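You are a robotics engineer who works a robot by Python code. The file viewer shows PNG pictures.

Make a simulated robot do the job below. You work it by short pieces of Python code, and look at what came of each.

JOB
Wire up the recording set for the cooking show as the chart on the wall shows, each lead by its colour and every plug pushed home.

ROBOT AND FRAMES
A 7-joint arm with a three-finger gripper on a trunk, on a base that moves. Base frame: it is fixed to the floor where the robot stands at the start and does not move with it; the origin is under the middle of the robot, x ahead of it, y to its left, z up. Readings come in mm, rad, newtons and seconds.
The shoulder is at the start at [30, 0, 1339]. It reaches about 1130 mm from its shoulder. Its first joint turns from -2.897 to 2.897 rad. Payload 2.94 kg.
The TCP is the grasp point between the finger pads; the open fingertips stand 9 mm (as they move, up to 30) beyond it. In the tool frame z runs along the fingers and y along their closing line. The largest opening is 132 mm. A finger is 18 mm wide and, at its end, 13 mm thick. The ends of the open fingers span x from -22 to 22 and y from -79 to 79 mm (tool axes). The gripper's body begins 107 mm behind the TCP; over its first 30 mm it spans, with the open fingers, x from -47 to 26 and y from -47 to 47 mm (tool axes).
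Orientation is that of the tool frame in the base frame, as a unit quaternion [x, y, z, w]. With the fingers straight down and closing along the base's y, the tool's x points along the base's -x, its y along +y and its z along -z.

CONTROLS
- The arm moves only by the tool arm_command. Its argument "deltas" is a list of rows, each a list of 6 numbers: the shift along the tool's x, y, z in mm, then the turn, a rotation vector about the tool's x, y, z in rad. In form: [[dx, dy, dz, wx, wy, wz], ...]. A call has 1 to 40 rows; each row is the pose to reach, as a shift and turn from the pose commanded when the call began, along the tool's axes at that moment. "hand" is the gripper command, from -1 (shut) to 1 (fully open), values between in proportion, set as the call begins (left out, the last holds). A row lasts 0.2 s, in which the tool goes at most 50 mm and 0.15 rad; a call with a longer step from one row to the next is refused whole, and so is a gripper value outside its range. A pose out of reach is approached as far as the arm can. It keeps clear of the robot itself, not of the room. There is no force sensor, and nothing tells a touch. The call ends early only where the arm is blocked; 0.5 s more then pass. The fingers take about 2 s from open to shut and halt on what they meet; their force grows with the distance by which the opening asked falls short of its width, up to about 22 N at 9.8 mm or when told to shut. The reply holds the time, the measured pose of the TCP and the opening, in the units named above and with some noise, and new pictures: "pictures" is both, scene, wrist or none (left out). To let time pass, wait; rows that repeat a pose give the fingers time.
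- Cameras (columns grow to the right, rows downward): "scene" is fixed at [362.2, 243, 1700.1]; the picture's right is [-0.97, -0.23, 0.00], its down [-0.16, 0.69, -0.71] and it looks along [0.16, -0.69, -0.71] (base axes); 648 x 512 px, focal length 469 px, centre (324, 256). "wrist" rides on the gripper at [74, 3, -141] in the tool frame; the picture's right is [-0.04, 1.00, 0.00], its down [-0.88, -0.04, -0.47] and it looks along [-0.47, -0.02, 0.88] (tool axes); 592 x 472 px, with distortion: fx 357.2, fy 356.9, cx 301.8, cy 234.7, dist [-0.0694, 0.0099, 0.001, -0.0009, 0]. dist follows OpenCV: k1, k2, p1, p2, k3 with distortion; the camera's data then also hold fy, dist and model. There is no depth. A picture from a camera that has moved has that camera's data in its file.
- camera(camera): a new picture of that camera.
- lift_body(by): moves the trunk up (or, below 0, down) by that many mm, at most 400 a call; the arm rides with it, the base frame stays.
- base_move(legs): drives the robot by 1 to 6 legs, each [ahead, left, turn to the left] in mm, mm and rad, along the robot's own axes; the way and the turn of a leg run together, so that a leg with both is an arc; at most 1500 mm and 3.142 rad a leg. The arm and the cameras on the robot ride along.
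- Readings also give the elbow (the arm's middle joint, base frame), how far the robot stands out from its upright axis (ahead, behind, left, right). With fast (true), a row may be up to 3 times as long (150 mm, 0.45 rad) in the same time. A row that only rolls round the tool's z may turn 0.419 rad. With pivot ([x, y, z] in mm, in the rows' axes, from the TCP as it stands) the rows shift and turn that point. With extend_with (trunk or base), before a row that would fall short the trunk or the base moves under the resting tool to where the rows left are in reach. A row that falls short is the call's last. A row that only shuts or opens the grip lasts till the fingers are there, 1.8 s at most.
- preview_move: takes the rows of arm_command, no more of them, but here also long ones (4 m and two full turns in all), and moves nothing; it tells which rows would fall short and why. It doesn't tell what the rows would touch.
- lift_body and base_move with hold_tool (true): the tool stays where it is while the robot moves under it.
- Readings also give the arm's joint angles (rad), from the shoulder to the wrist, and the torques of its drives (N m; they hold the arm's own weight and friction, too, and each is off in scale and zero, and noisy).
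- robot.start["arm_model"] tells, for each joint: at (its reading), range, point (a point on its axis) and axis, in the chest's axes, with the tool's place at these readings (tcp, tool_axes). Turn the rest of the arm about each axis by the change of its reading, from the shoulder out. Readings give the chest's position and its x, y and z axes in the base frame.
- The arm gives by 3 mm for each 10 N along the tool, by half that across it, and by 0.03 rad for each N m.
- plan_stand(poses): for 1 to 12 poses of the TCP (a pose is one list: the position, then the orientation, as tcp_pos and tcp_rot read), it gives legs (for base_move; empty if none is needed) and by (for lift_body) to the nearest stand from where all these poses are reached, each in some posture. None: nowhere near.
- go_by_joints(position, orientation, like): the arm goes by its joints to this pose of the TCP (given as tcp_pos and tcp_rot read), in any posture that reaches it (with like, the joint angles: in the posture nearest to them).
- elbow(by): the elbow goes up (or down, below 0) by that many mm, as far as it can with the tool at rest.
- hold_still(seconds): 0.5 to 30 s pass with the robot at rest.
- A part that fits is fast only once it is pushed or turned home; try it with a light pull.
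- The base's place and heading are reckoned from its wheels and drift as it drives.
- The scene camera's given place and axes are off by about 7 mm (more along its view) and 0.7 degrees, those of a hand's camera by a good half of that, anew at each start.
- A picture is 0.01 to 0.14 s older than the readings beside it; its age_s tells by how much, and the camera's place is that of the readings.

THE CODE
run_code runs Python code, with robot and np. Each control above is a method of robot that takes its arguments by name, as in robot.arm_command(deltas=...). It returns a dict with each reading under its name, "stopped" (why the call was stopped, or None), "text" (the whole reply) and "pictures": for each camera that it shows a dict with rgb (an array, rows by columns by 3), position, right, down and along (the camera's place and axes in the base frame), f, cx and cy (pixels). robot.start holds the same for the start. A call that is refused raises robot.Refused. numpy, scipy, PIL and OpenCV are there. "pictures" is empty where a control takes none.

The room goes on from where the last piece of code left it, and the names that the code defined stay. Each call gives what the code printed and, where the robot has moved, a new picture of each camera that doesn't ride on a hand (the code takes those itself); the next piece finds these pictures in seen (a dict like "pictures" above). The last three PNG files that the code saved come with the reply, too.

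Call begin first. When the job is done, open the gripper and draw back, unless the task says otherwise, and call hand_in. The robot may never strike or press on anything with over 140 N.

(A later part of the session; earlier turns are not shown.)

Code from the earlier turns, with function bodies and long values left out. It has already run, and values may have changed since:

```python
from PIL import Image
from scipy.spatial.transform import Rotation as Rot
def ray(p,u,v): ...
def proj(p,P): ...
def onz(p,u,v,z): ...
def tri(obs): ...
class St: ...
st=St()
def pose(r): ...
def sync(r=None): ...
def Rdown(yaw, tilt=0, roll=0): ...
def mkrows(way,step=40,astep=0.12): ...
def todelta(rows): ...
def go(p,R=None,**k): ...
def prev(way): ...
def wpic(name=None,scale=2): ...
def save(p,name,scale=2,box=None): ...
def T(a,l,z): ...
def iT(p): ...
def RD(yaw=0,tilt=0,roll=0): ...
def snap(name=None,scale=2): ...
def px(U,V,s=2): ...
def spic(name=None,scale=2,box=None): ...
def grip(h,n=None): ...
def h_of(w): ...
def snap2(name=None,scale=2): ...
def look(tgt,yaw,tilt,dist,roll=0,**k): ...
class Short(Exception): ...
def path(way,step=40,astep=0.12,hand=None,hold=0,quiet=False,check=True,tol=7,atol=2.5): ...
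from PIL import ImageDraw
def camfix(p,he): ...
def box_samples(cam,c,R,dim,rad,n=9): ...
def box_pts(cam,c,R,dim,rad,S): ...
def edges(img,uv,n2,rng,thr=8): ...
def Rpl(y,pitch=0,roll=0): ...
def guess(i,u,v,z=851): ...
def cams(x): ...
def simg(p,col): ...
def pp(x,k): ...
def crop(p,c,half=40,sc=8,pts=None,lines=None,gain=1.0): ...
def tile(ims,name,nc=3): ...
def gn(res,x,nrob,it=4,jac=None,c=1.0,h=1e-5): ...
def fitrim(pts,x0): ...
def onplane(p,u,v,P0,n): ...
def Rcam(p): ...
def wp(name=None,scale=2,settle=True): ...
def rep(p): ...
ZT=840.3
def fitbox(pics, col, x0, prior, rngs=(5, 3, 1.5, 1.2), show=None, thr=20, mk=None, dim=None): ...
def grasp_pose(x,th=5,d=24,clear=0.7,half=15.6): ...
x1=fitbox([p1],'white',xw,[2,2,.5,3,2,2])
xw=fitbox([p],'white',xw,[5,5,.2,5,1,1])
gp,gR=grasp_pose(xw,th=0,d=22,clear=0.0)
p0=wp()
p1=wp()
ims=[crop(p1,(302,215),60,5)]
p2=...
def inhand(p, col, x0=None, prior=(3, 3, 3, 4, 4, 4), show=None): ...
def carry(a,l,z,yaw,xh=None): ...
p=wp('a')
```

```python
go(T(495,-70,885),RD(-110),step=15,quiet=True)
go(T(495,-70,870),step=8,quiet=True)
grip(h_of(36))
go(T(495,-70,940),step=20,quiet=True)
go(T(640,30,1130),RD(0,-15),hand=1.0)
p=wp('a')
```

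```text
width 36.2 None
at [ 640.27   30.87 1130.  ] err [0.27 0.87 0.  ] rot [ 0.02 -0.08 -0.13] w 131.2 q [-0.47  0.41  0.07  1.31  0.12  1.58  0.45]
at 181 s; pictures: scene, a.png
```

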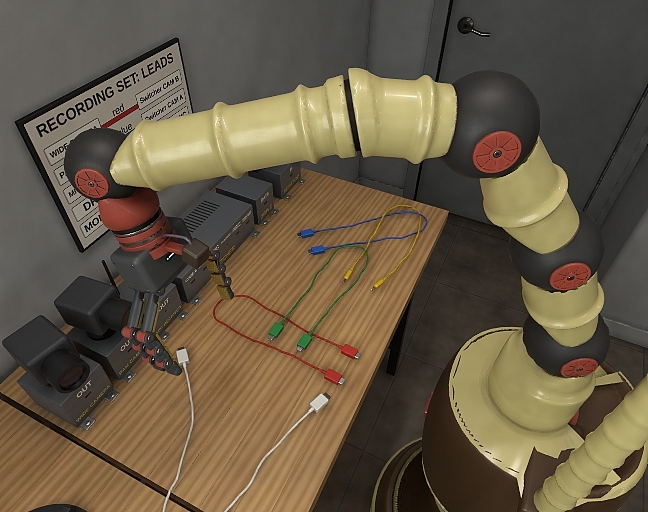

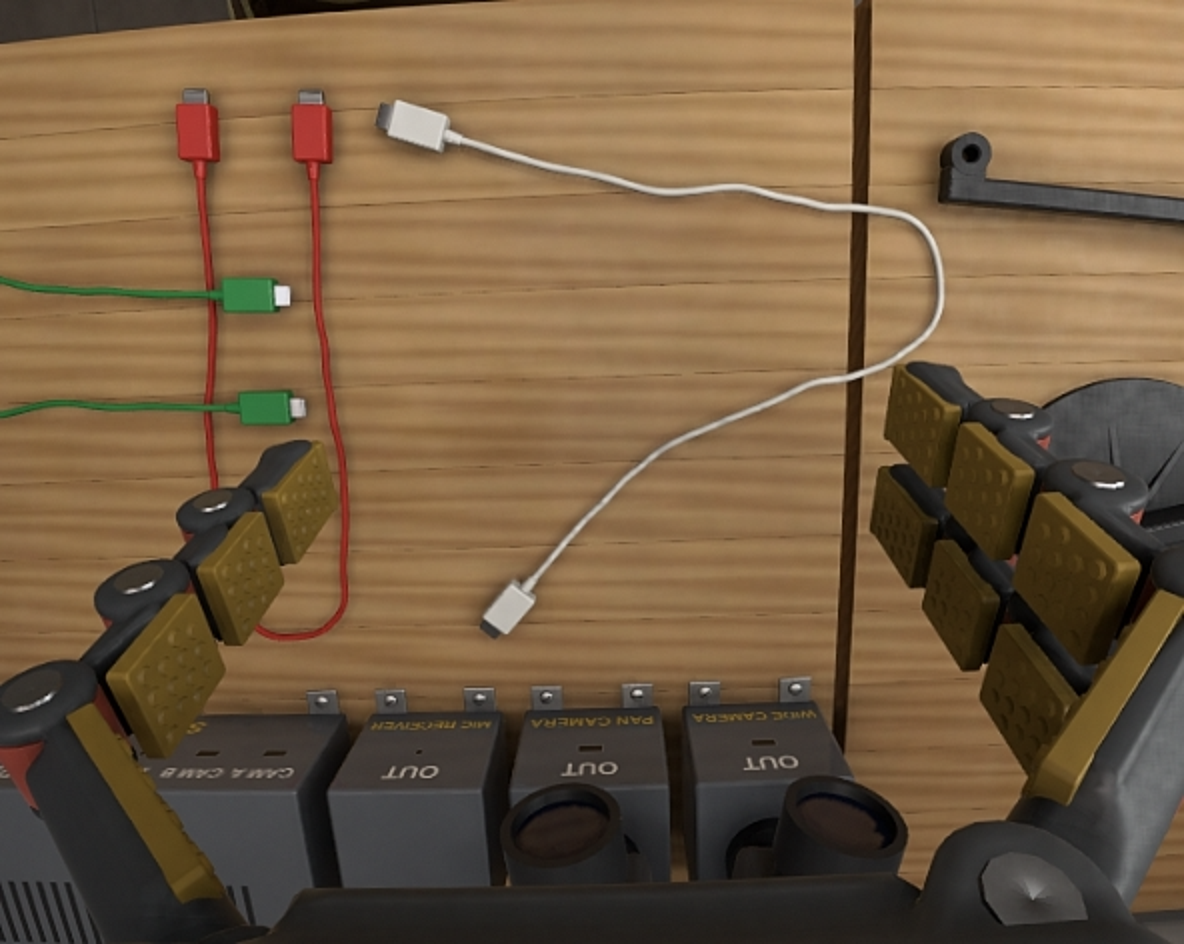

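```python
def tp_(p,U,V_,z=842.5,s=2): return iT(onz(p,*px(U,V_,s),z))
c1=tp_(p,560,553);c2=tp_(p,600,503);print(c1,c2,tp_(p,508,607,848),tp_(p,940,280),tp_(p,950,190,850))
cm=(c1+c2)/2; yw=np.degrees(np.arctan2(*(c1-c2)[[1,0]])); print(cm,yw)
go(T(cm[0]-20,cm[1],980),RD(yw),hand=h_of(24))
go(T(cm[0],cm[1],895),RD(yw),step=25,hold=1); p=wp('a'); rep(p)
print((proj(p,T(*cm))+.5)*2)
```

```text
[761.2   -6.38 842.5 ] [728.04  21.57 842.5 ] [795.86 -42.8  848.  ] [595.02 236.74 842.5 ] [543.06 237.31 850.  ]
[744.62   7.59 842.5 ] -40.129759762110936
at [724.72   7.77 978.2 ] err [ 0.1   0.18 -1.8 ] rot [-0.    0.   -0.15] w 23.8 q [-0.43  0.44  0.21  1.42  0.    1.07  1.12]
at [744.49   8.79 894.9 ] err [-0.13  1.2  -0.1 ] rot [ 0.05 -0.15 -0.15] w 23.8 q [-0.42  0.54  0.26  1.4   0.    0.94  1.11]
tool [745.83   8.2  894.76] d [ 1.21  0.61 -0.24] rot [ 0.17 -0.11 -0.04] w 23.8 tq [  0.67 -18.79 -22.56 -15.23   0.44  -0.08  -0.58]
[598.71 391.28]
at 185 s; pictures: scene, a.png
```

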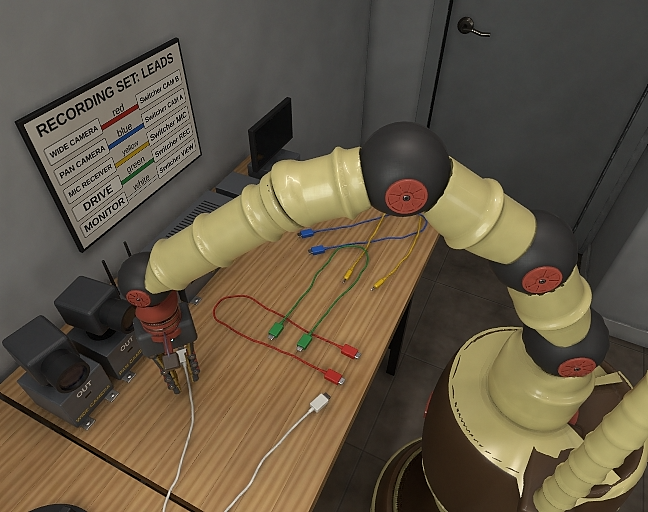

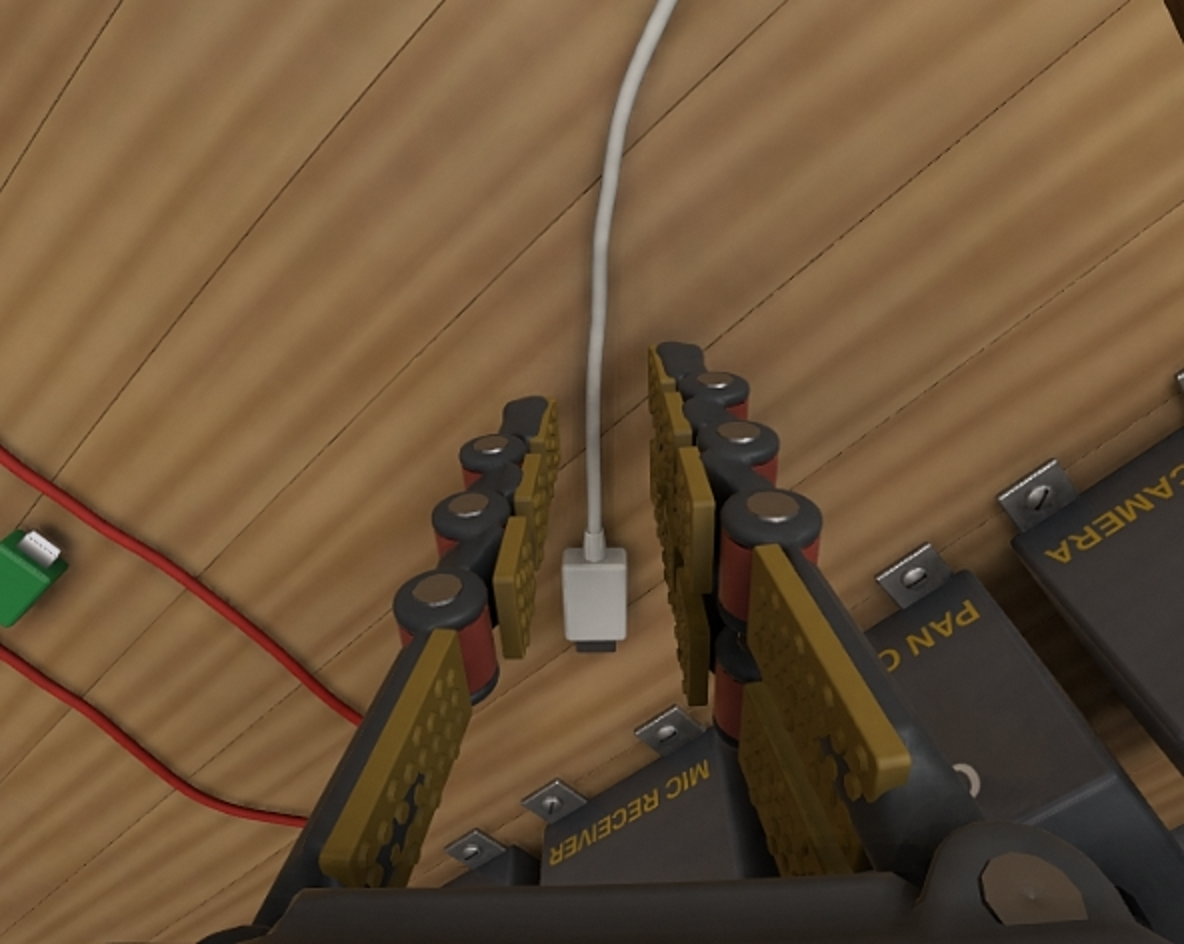

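```python
def tipz(w): return 29.8-(60.8-np.sqrt(60.8**2-((40-w)/2)**2))
print([round(tipz(w),1) for w in (34,21,12,10,4.5)])
grip(h_of(12))
go(T(cm[0],cm[1]-1,ZT+tipz(12)-0.2),step=8,quiet=True)
go(T(cm[0],cm[1]-1,ZT+tipz(4.5)-0.3),hand=-1,hold=5)
p1=wp(); rep(p1)
go(st.p+[0,0,15],step=4,quiet=True); p=wp('a'); rep(p)
```

```text
[np.float64(29.7), np.float64(29.1), np.float64(28.2), np.float64(27.9), np.float64(27.2)]
width 11.4 None
at [744.82   7.33 868.4 ] err [0.2  0.74 1.25] rot [-0.05  0.15 -0.15] w 4.5 q [-0.41  0.56  0.28  1.39  0.    0.9   1.11]
tool [746.89   9.02 867.83] d [2.27 2.43 0.68] rot [ 0.03  0.16 -0.09] w 3.2 tq [  1.06 -17.81 -21.25 -15.34   0.38   0.24  -0.5 ]
tool [745.69   8.18 881.26] d [ 1.07  1.59 -0.89] rot [-0.06  0.2  -0.19] w 2.9 tq [  0.96 -18.59 -22.09 -15.73   0.36   0.32  -0.49]
at 192 s; pictures: scene, a.png
```

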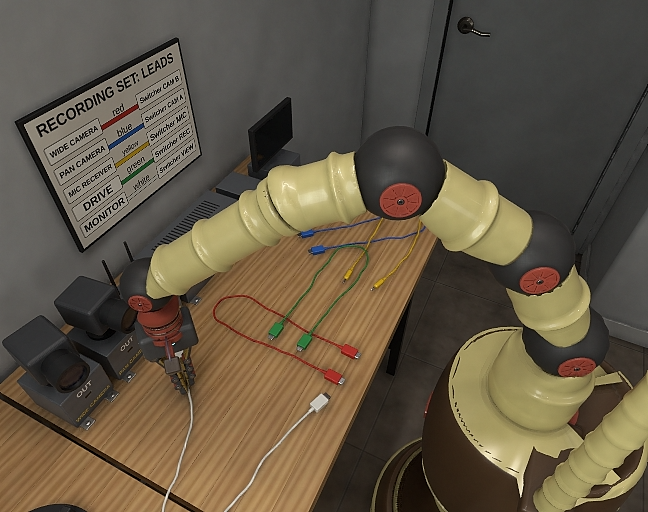

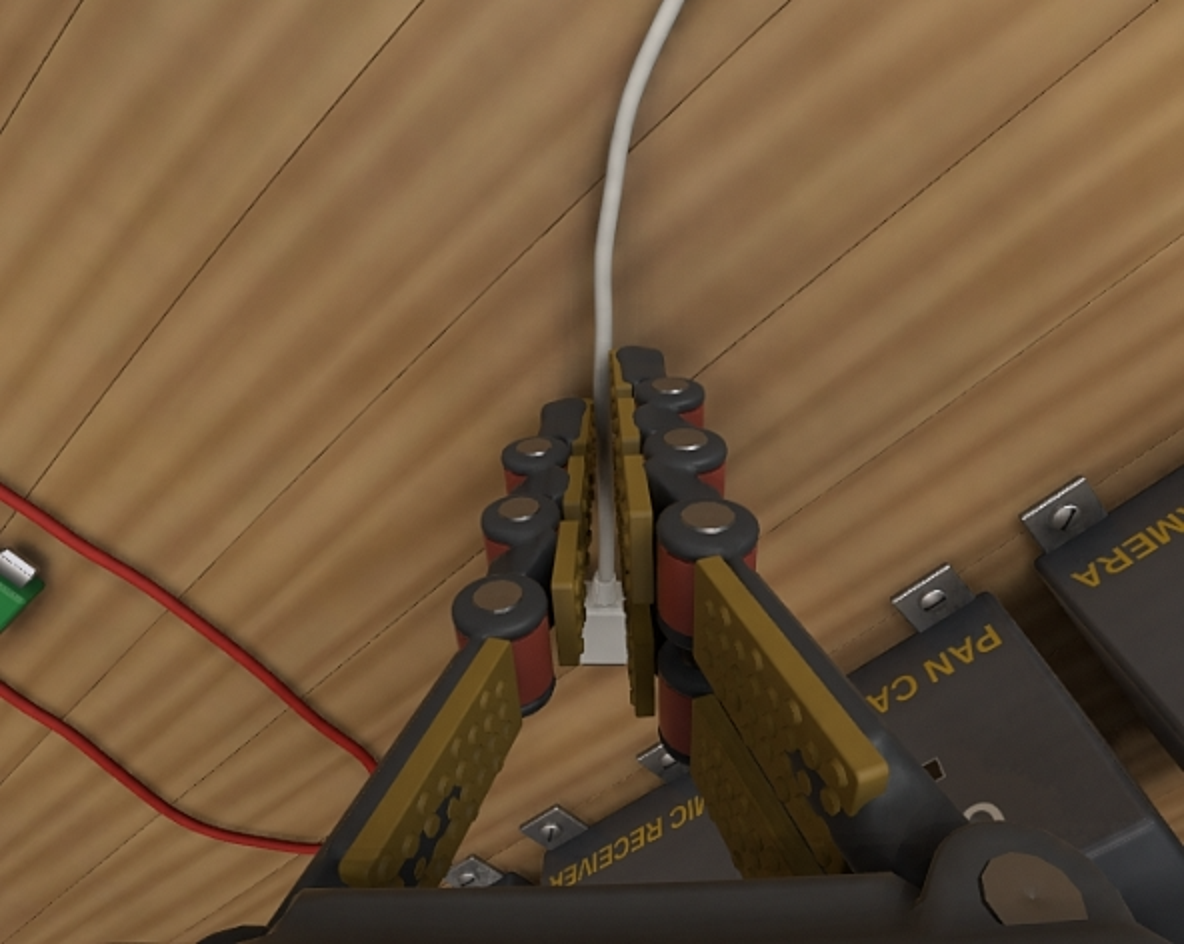

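```python
path([(T(730,0,890),RD(-50)),(T(650,-10,890),RD(-75)),(T(580,-12,890),RD(-100))],step=20,astep=0.1)
go(T(578,-14,869),step=8,quiet=True)
grip(h_of(20))
go(T(578,-14,940),step=20,quiet=True)
go(T(640,-100,1130),RD(0,-15),hand=1.0,hold=2)
p=wp('a')
```

```text
at [579.29 -11.15 888.9 ] err [-0.71  0.85 -1.1 ] rot [-0.06  0.1   0.26] w 3.5 q [-0.51  0.19  0.4   1.81  0.    0.73  2.25]
width 19.6 None
at [ 641.1   -98.69 1130.5 ] err [1.1  1.31 0.5 ] rot [ 0.02  0.03 -0.24] w 132.0 q [-0.28  0.27  0.14  1.43  0.07  1.55  0.26]
at 203 s; pictures: scene, a.png
```

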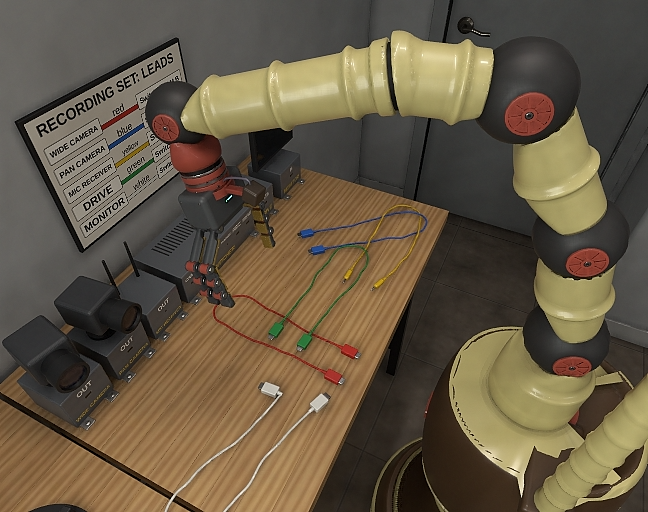

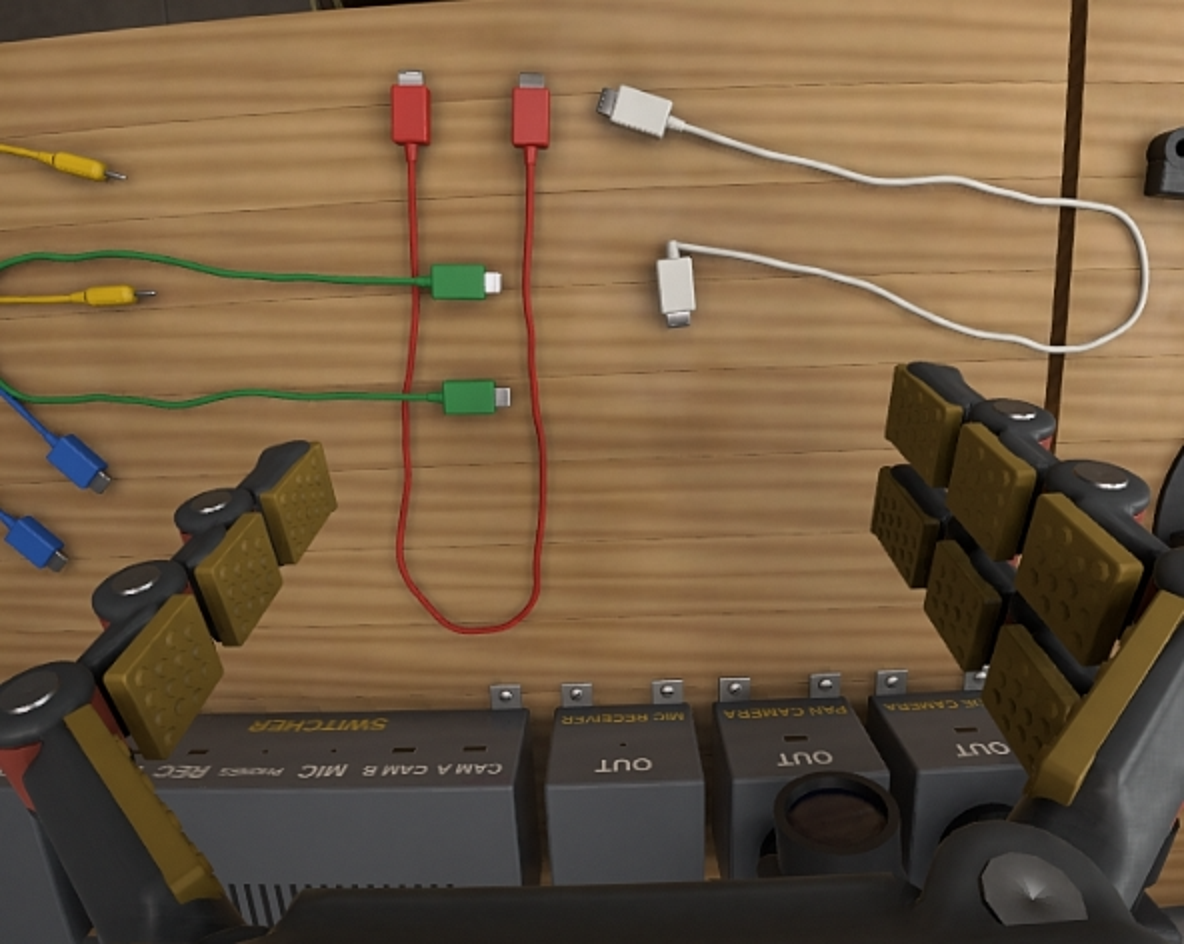

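```python
r=robot.lift_body(by=130,hold_tool=True)
def resync(n=1):
    p=wp(); st.p,st.R=p['tp'].copy(),p['tR']; return p
def trim(p,k=1.0):
    # bring the tracked command into line with the measured pose (free air only)
    st.p=st.p+k*(p['tp']-p['cmd'][0]); st.R=Rot.from_rotvec(k*(p['tR']*p['cmd'][1].inv()).as_rotvec())*st.R
resync()
go(T(580,-420,1000),RD(60),hand=h_of(20))
go(T(572,-467,900),RD(135),hold=1); p=wp('a'); rep(p)
def grid(p,name,z=842.5,step=20,scale=2,rng=140):
    im=Image.fromarray(p['rgb']).resize((592*scale,472*scale),Image.BICUBIC);d=ImageDraw.Draw(im)
    c=iT(onz(p,302,200,z)); a0=int(c[0]//step*step);l0=int(c[1]//step*step)
    for a in range(a0-rng,a0+rng+1,step):
        for l in range(l0-rng,l0+rng+1,step):
            P=T(a,l,z)
            if (P-p['position'])@p['along']<0.6*np.linalg.norm(P-p['position']): continue
            u,v=(proj(p,P)+.5)*scale; d.ellipse((u-1.5,v-1.5,u+1.5,v+1.5),fill='cyan')
            if a%(2*step)==0 and l%(2*step)==0: d.text((u+3,v),f'{a},{l}',fill='cyan')
    im.save(name+'.png')
grid(p,'a')
```

```text
at [ 579.79 -422.54 1000.3 ] err [-0.21 -2.54  0.3 ] rot [0.11 0.05 0.14] w 19.7 q [ 0.34  0.15  0.45  1.9   0.    0.65 -1.4 ]
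at [ 572.84 -469.87  899.1 ] err [ 0.84 -2.87 -0.9 ] rot [0.31 0.09 0.21] w 19.7 q [ 0.44  0.31  0.54  1.82  0.    0.47 -2.81]
tool [ 573.55 -468.36  899.62] d [ 1.55 -1.36 -0.38] rot [0.15 0.32 0.06] w 19.7 tq [  0.49 -12.97 -19.13  -8.66   0.41   0.07  -0.44]
at 212 s; pictures: scene, a.png
```

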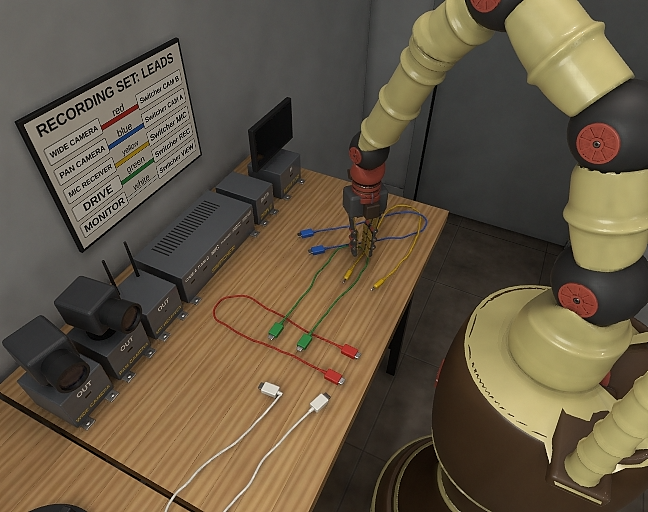

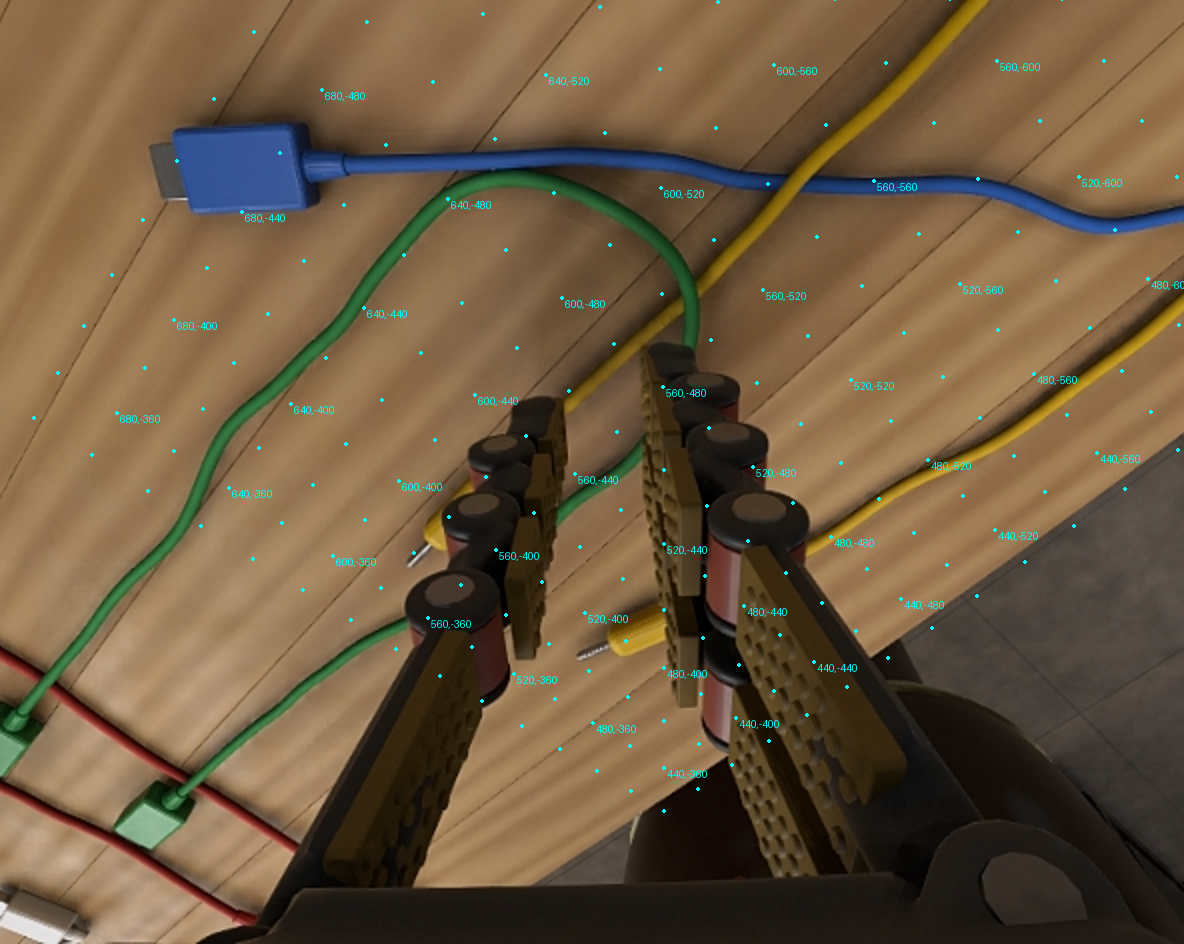

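```python
trim(p,0.7)
go(T(553,-462,885),RD(104),hand=h_of(10),hold=4); p=wp(); rep(p); trim(p,0.5); grid(p,'a')
def pinch(a,l,yaw,w=10):
    go(T(a,l,ZT+tipz(w)-0.1),RD(yaw),step=6,quiet=True)
    go(T(a,l,ZT+tipz(4.5)-0.3),hand=-1,hold=6,quiet=True)
    go(st.p+[0,0,15],step=4,quiet=True); p=wp(); rep(p); return p
```

```text
at [ 552.94 -463.54  885.2 ] err [-0.06 -1.54  0.2 ] rot [ 0.   -0.16  0.31] w 9.5 q [ 0.45  0.29  0.58  1.86  0.01  0.4  -2.28]
tool [ 553.22 -462.42  885.19] d [ 0.22 -0.42  0.19] rot [ 0.01 -0.13  0.23] w 9.5 tq [  1.27 -11.9  -17.59  -7.86   0.39   0.13  -0.51]
at 215 s; pictures: scene, a.png
```

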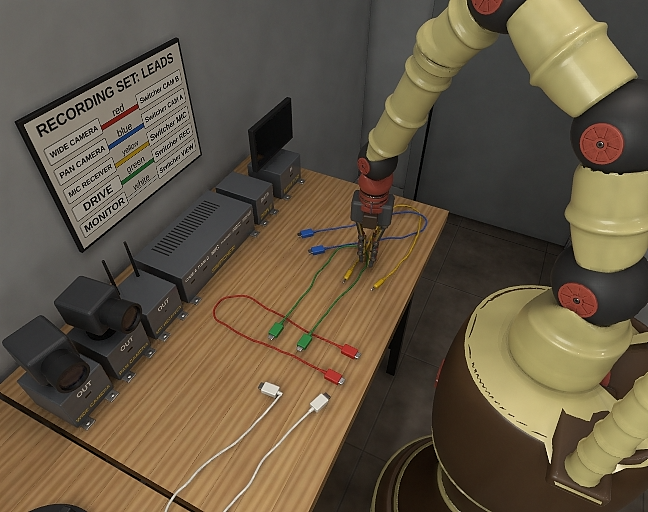

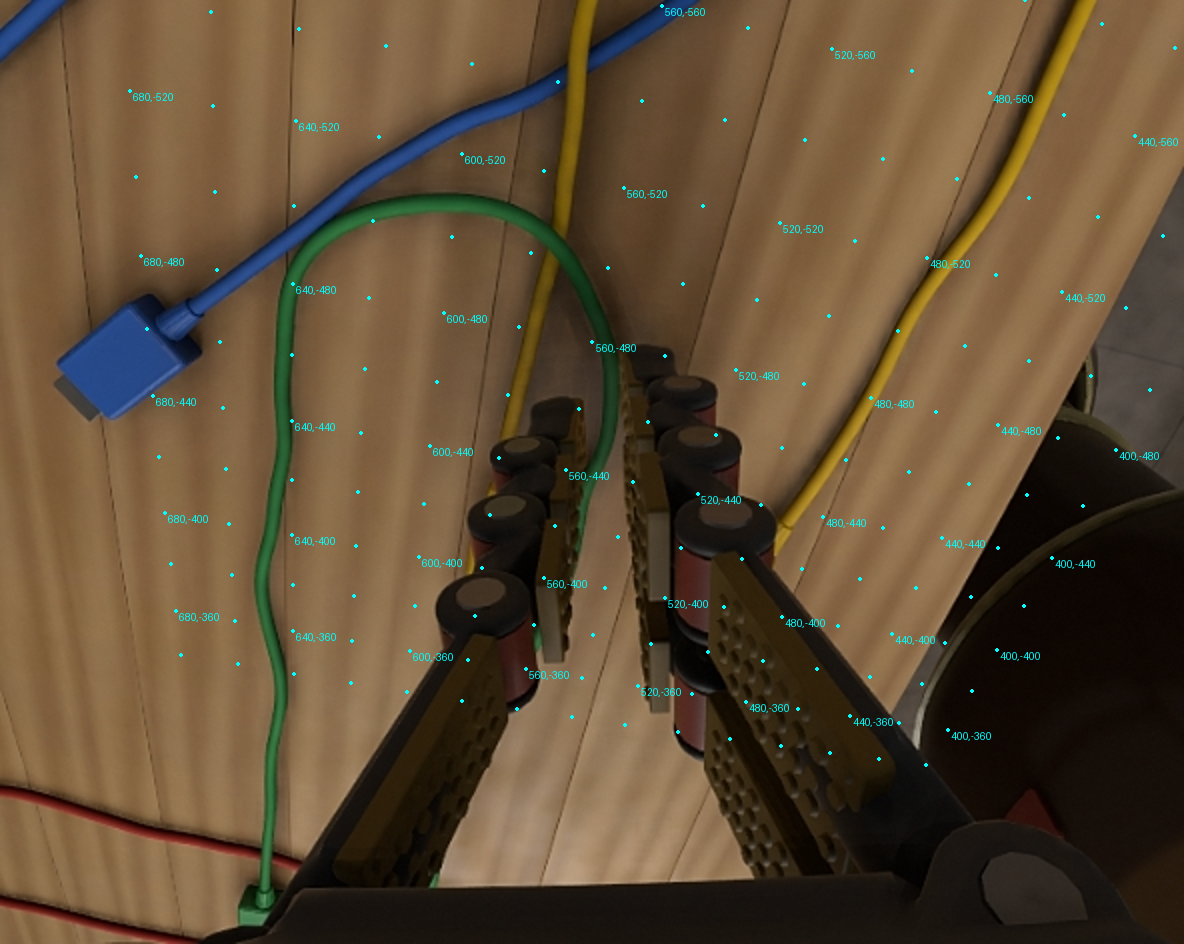

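```python
p=pinch(552.5,-460,100)
if 1.5<p['w']<6:
    go(T(556,-440,980),step=15)
p=wp('a'); rep(p)
```

```text
tool [ 553.15 -461.41  882.13] d [ 0.65 -1.41 -0.02] rot [-0.22  0.05 -0.12] w 3.1 tq [  0.61 -12.57 -18.23  -7.98   0.38   0.14  -0.61]
at [ 556.6  -441.37  979.3 ] err [ 0.6  -1.37 -0.7 ] rot [-0.08  0.08 -0.15] w 3.1 q [ 0.4   0.13  0.49  1.93 -0.01  0.59 -2.14]
tool [ 556.55 -438.95  981.09] d [0.55 1.05 1.09] rot [-0.25  0.06 -0.09] w 3.1 tq [  0.67 -10.05 -18.02 -11.98   0.4    0.24  -0.51]
at 222 s; pictures: scene, a.png
```

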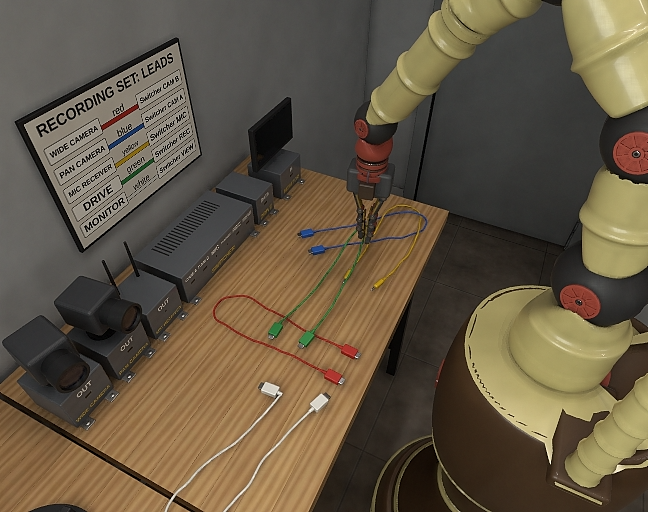

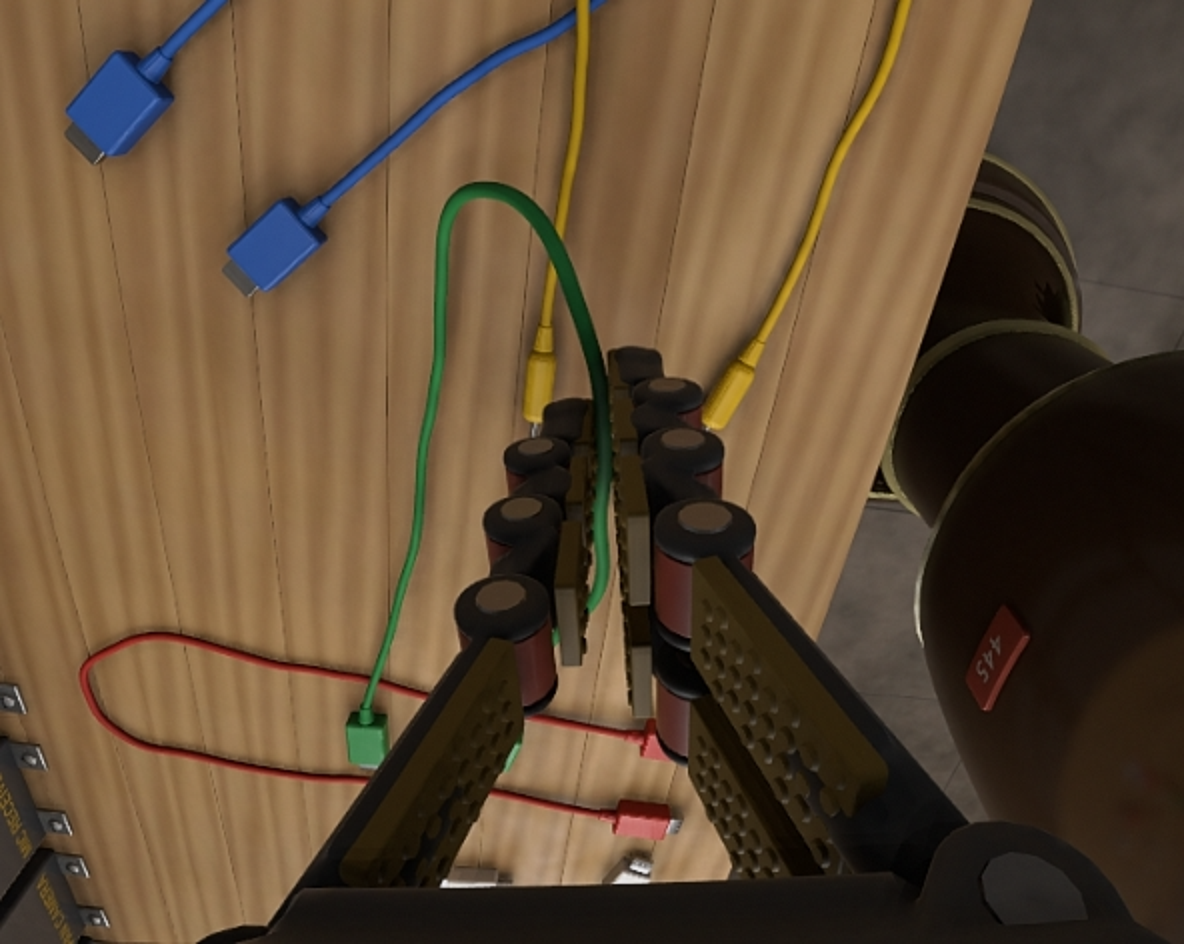

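```python
path([(T(570,-370,1060),None),(T(595,-290,1130),None),(T(620,-250,1200),None)],step=15)
robot.hold_still(seconds=1); s1=spic()
go(T(635,-230,1300),step=12); robot.hold_still(seconds=1)
s2=spic(); p=wp('b'); rep(p)
tile([Image.fromarray(q['rgb']).crop((180,60,460,420)).resize((840,1080),Image.BICUBIC) for q in (s1,s2)],'a')
```

```text
at [ 619.39 -248.98 1199.2 ] err [-0.61  1.02 -0.8 ] rot [-0.16  0.   -0.23] w 3.1 q [-0.03 -0.    0.26  1.78 -0.01  1.1  -1.72]
at [ 634.05 -230.97 1299.1 ] err [-0.95 -0.97 -0.9 ] rot [-0.24  0.09 -0.15] w 3.1 q [-0.07  0.02  0.16  1.62 -0.01  1.33 -1.68]
tool [ 634.91 -230.36 1298.96] d [-0.09 -0.36 -1.04] rot [-0.35  0.06 -0.19] w 3.1 tq [  0.9   -8.87 -18.6  -19.12   0.52   0.09  -0.52]
at 233 s; pictures: scene, b.png, a.png
```

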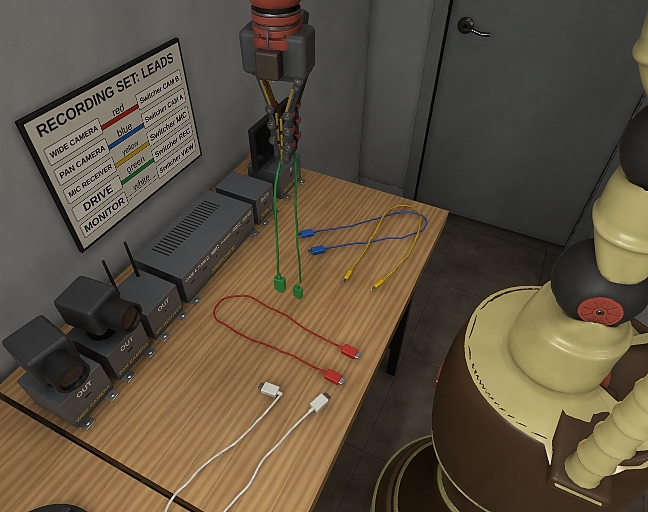

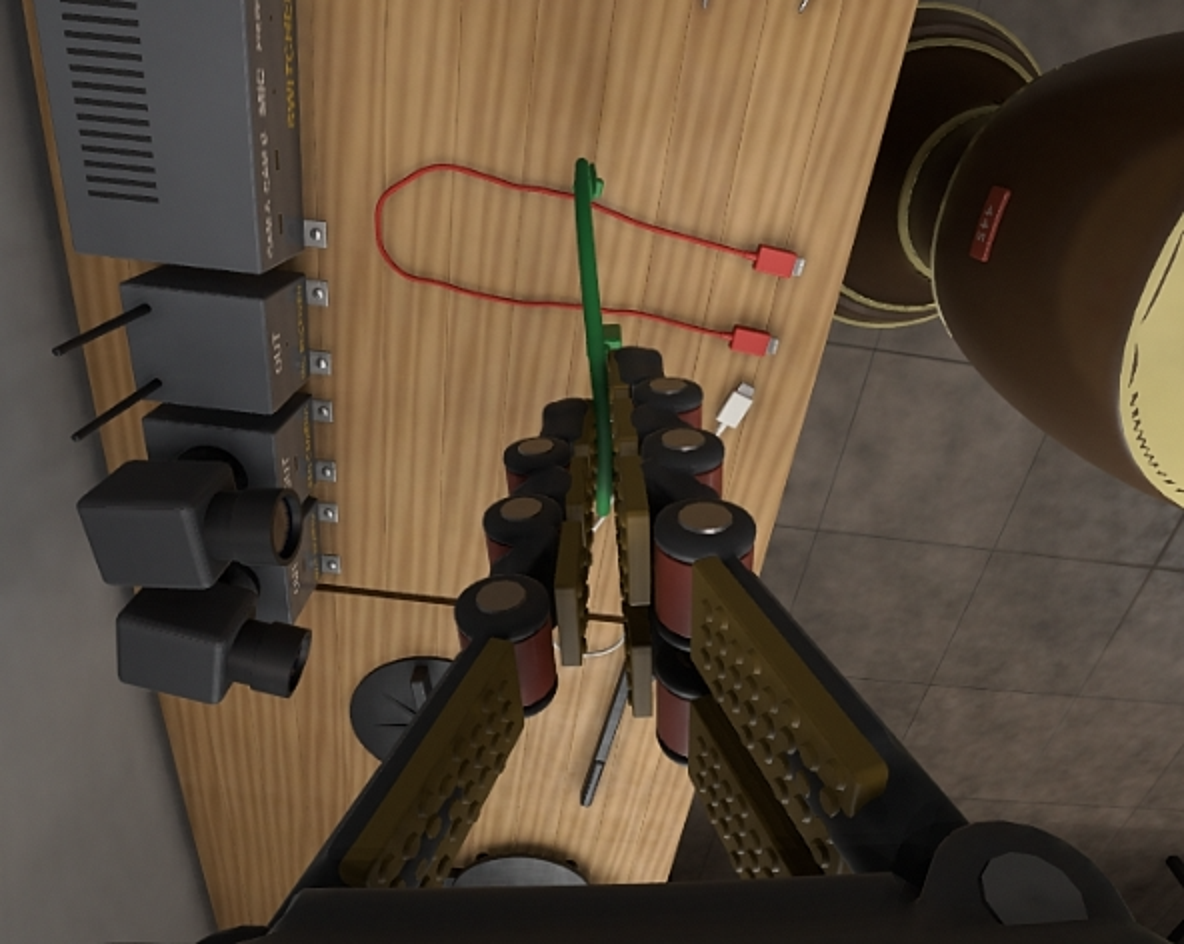

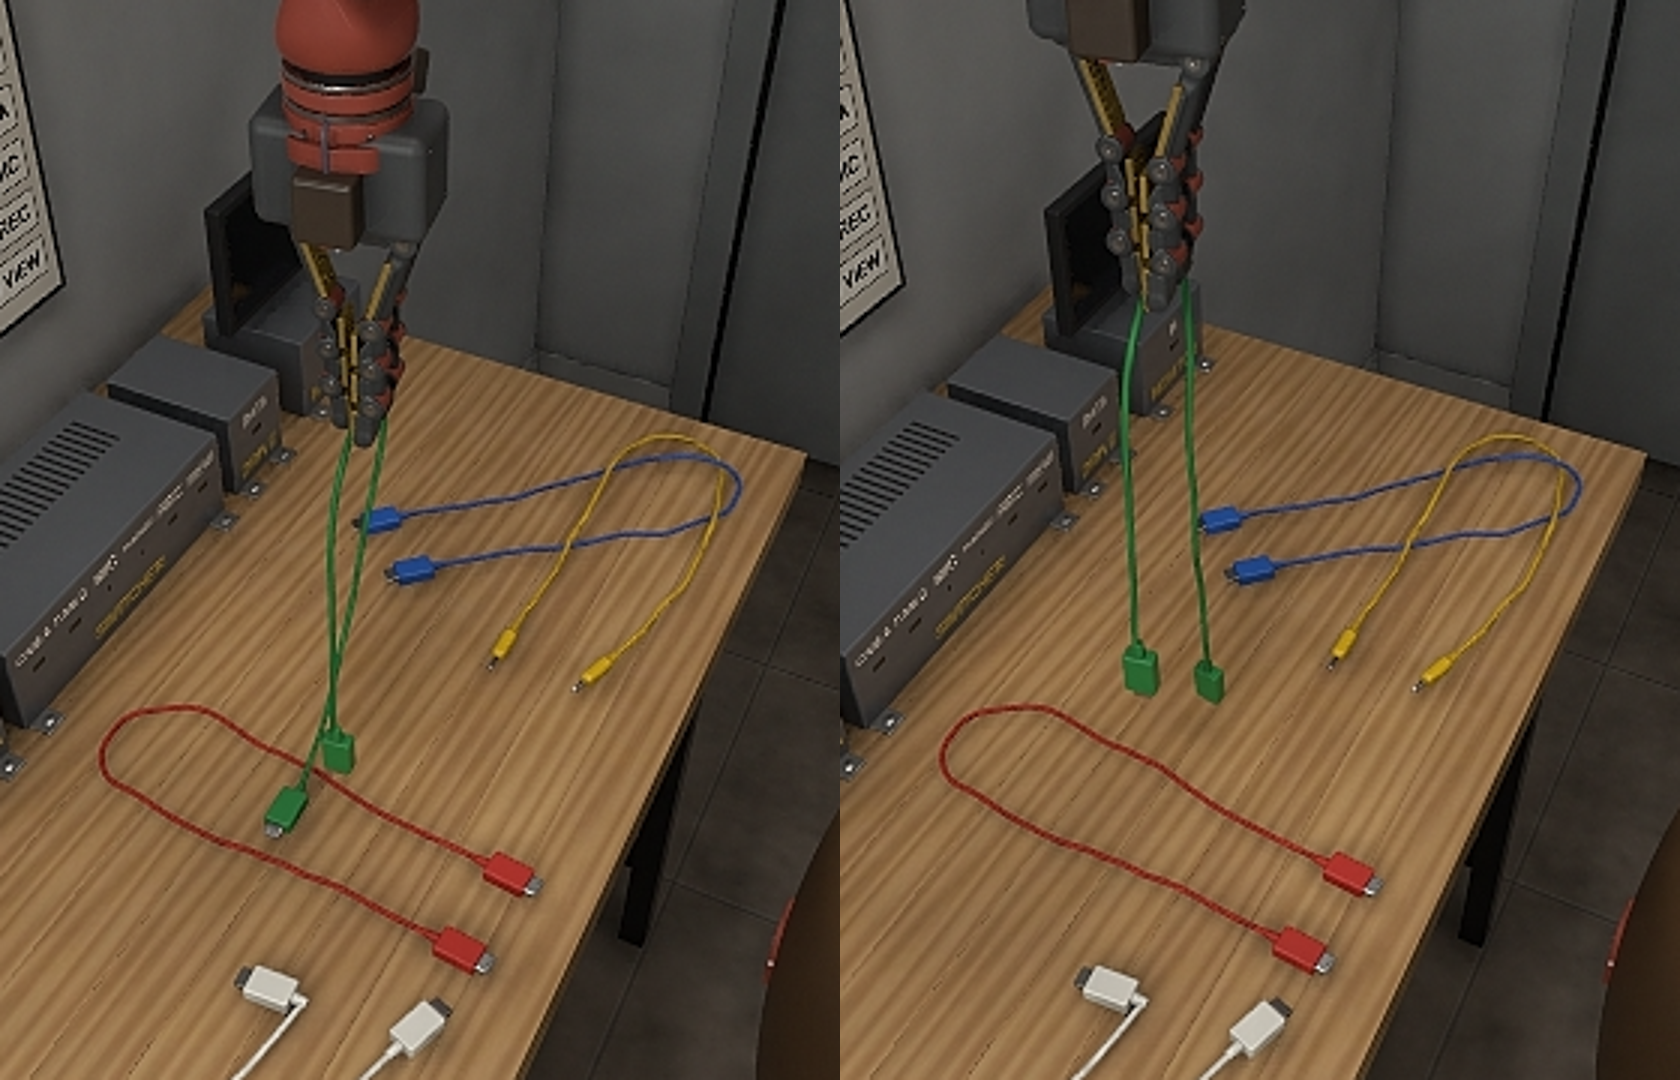

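```python
go(T(808,-325,1300),step=10); robot.hold_still(seconds=2)
path([(T(808,-380,1235),None),(T(805,-455,1150),None),(T(797,-545,1070),None)],step=12)
s1=spic()
path([(T(785,-630,985),None),(T(770,-680,900),None)],step=12)
s2=spic(); p=wp(); grid(p,'b')
tile([Image.fromarray(q['rgb']).crop((180,60,460,420)).resize((840,1080),Image.BICUBIC) for q in (s1,s2)],'a')
```

```text
at [ 806.49 -326.41 1300.7 ] err [-1.51 -1.41  0.7 ] rot [-0.16  0.   -0.15] w 3.1 q [ 0.09  0.49  0.06  1.09 -0.    1.5  -1.84]
at [ 795.59 -546.14 1070.4 ] err [-1.41 -1.14  0.4 ] rot [-0.16  0.   -0.15] w 3.1 q [ 0.4   0.63  0.23  1.16 -0.    1.11 -2.15]
at [ 770.62 -681.28  900.1 ] err [ 0.62 -1.28  0.1 ] rot [-0.16  0.   -0.15] w 3.1 q [ 0.58  0.9   0.28  1.01 -0.    0.95 -2.33]
at 255 s; pictures: scene, b.png, a.png
```

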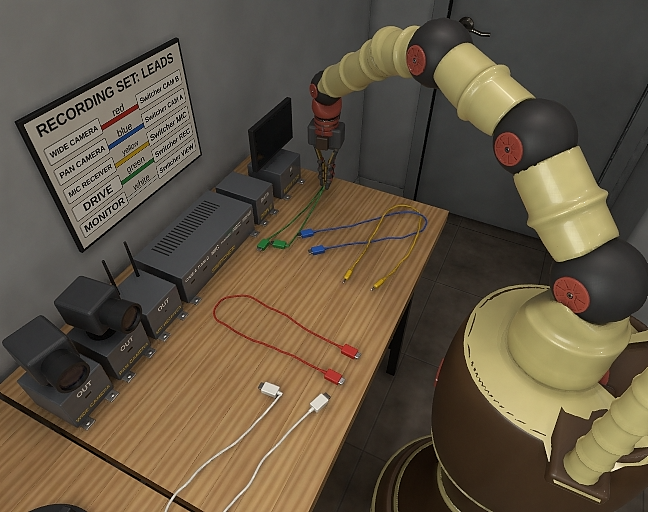

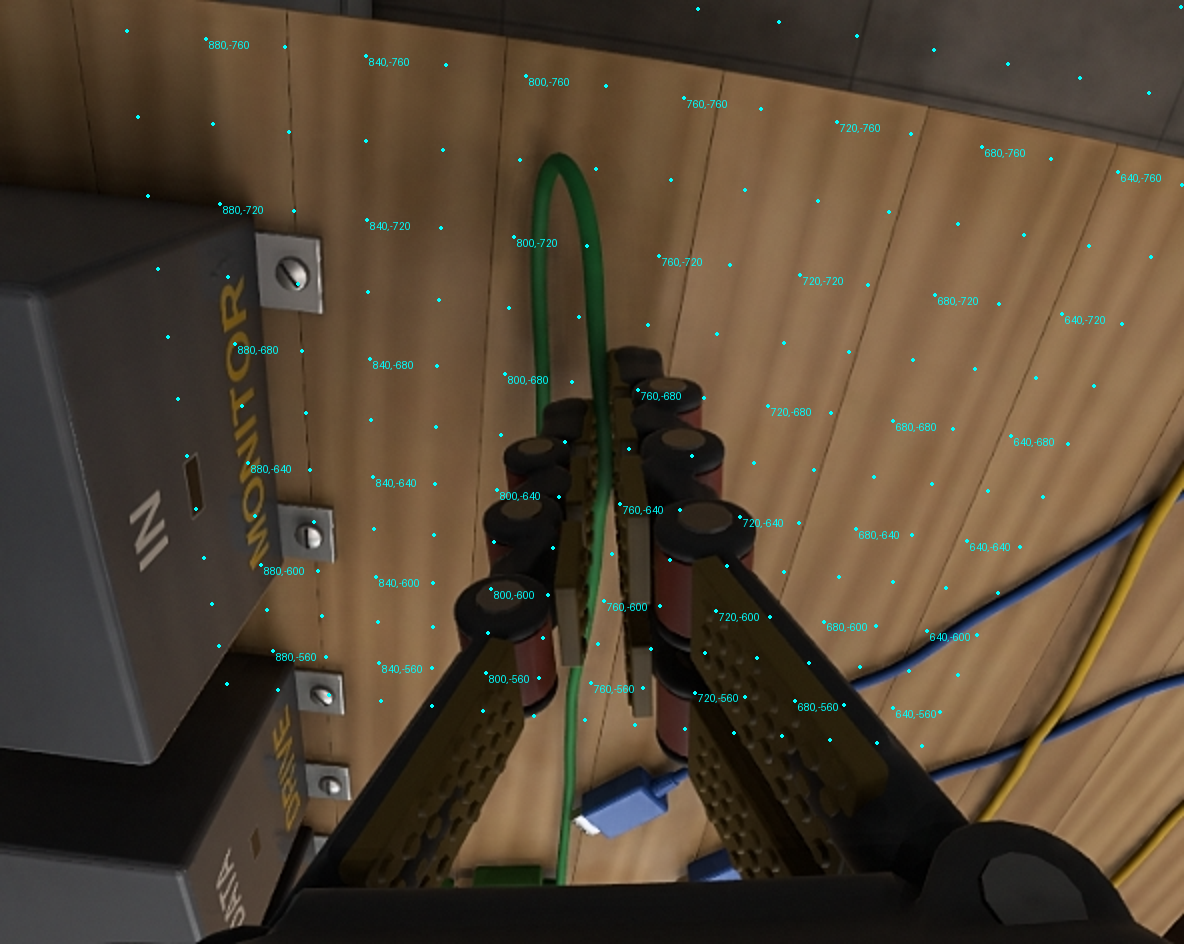

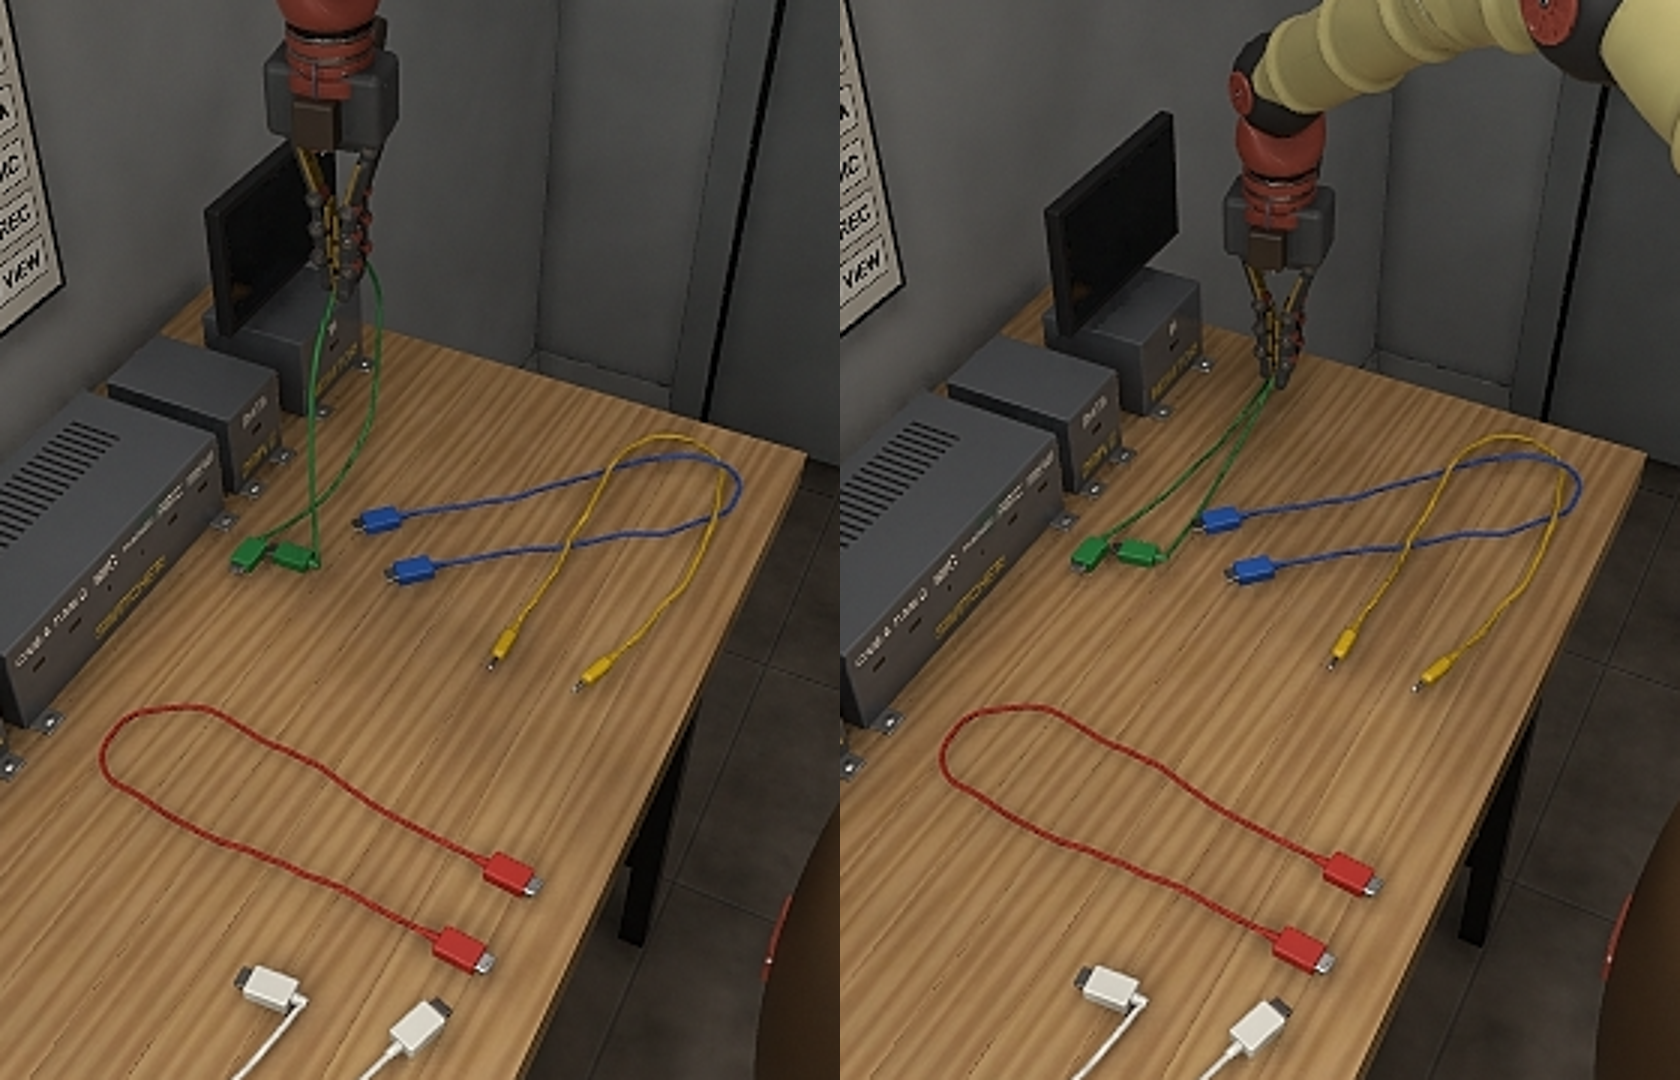

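```python
go(T(768,-692,885),step=6,quiet=True);go(T(762,-695,873),step=6,quiet=True)
grip(h_of(16)); robot.hold_still(seconds=1)
go(T(762,-695,960),step=15,quiet=True)
go(T(680,-520,1080),RD(0,-10),hand=1.0,hold=3)
p=wp(); rep(p); grid(p,'a',step=40,rng=400)
```

```text
width 16.5 None
at [ 678.77 -520.99 1079.4 ] err [-1.23 -0.99 -0.6 ] rot [ 0.14 -0.09  0.04] w 132.0 q [ 0.41  0.42  0.33  1.39 -0.07  1.17 -0.38]
tool [ 680.21 -520.64 1080.02] d [ 0.21 -0.64  0.02] rot [0.3  0.01 0.1 ] w 132.0 tq [  0.56 -17.12 -21.48 -15.74   0.46   0.74  -0.6 ]
at 265 s; pictures: scene, a.png
```

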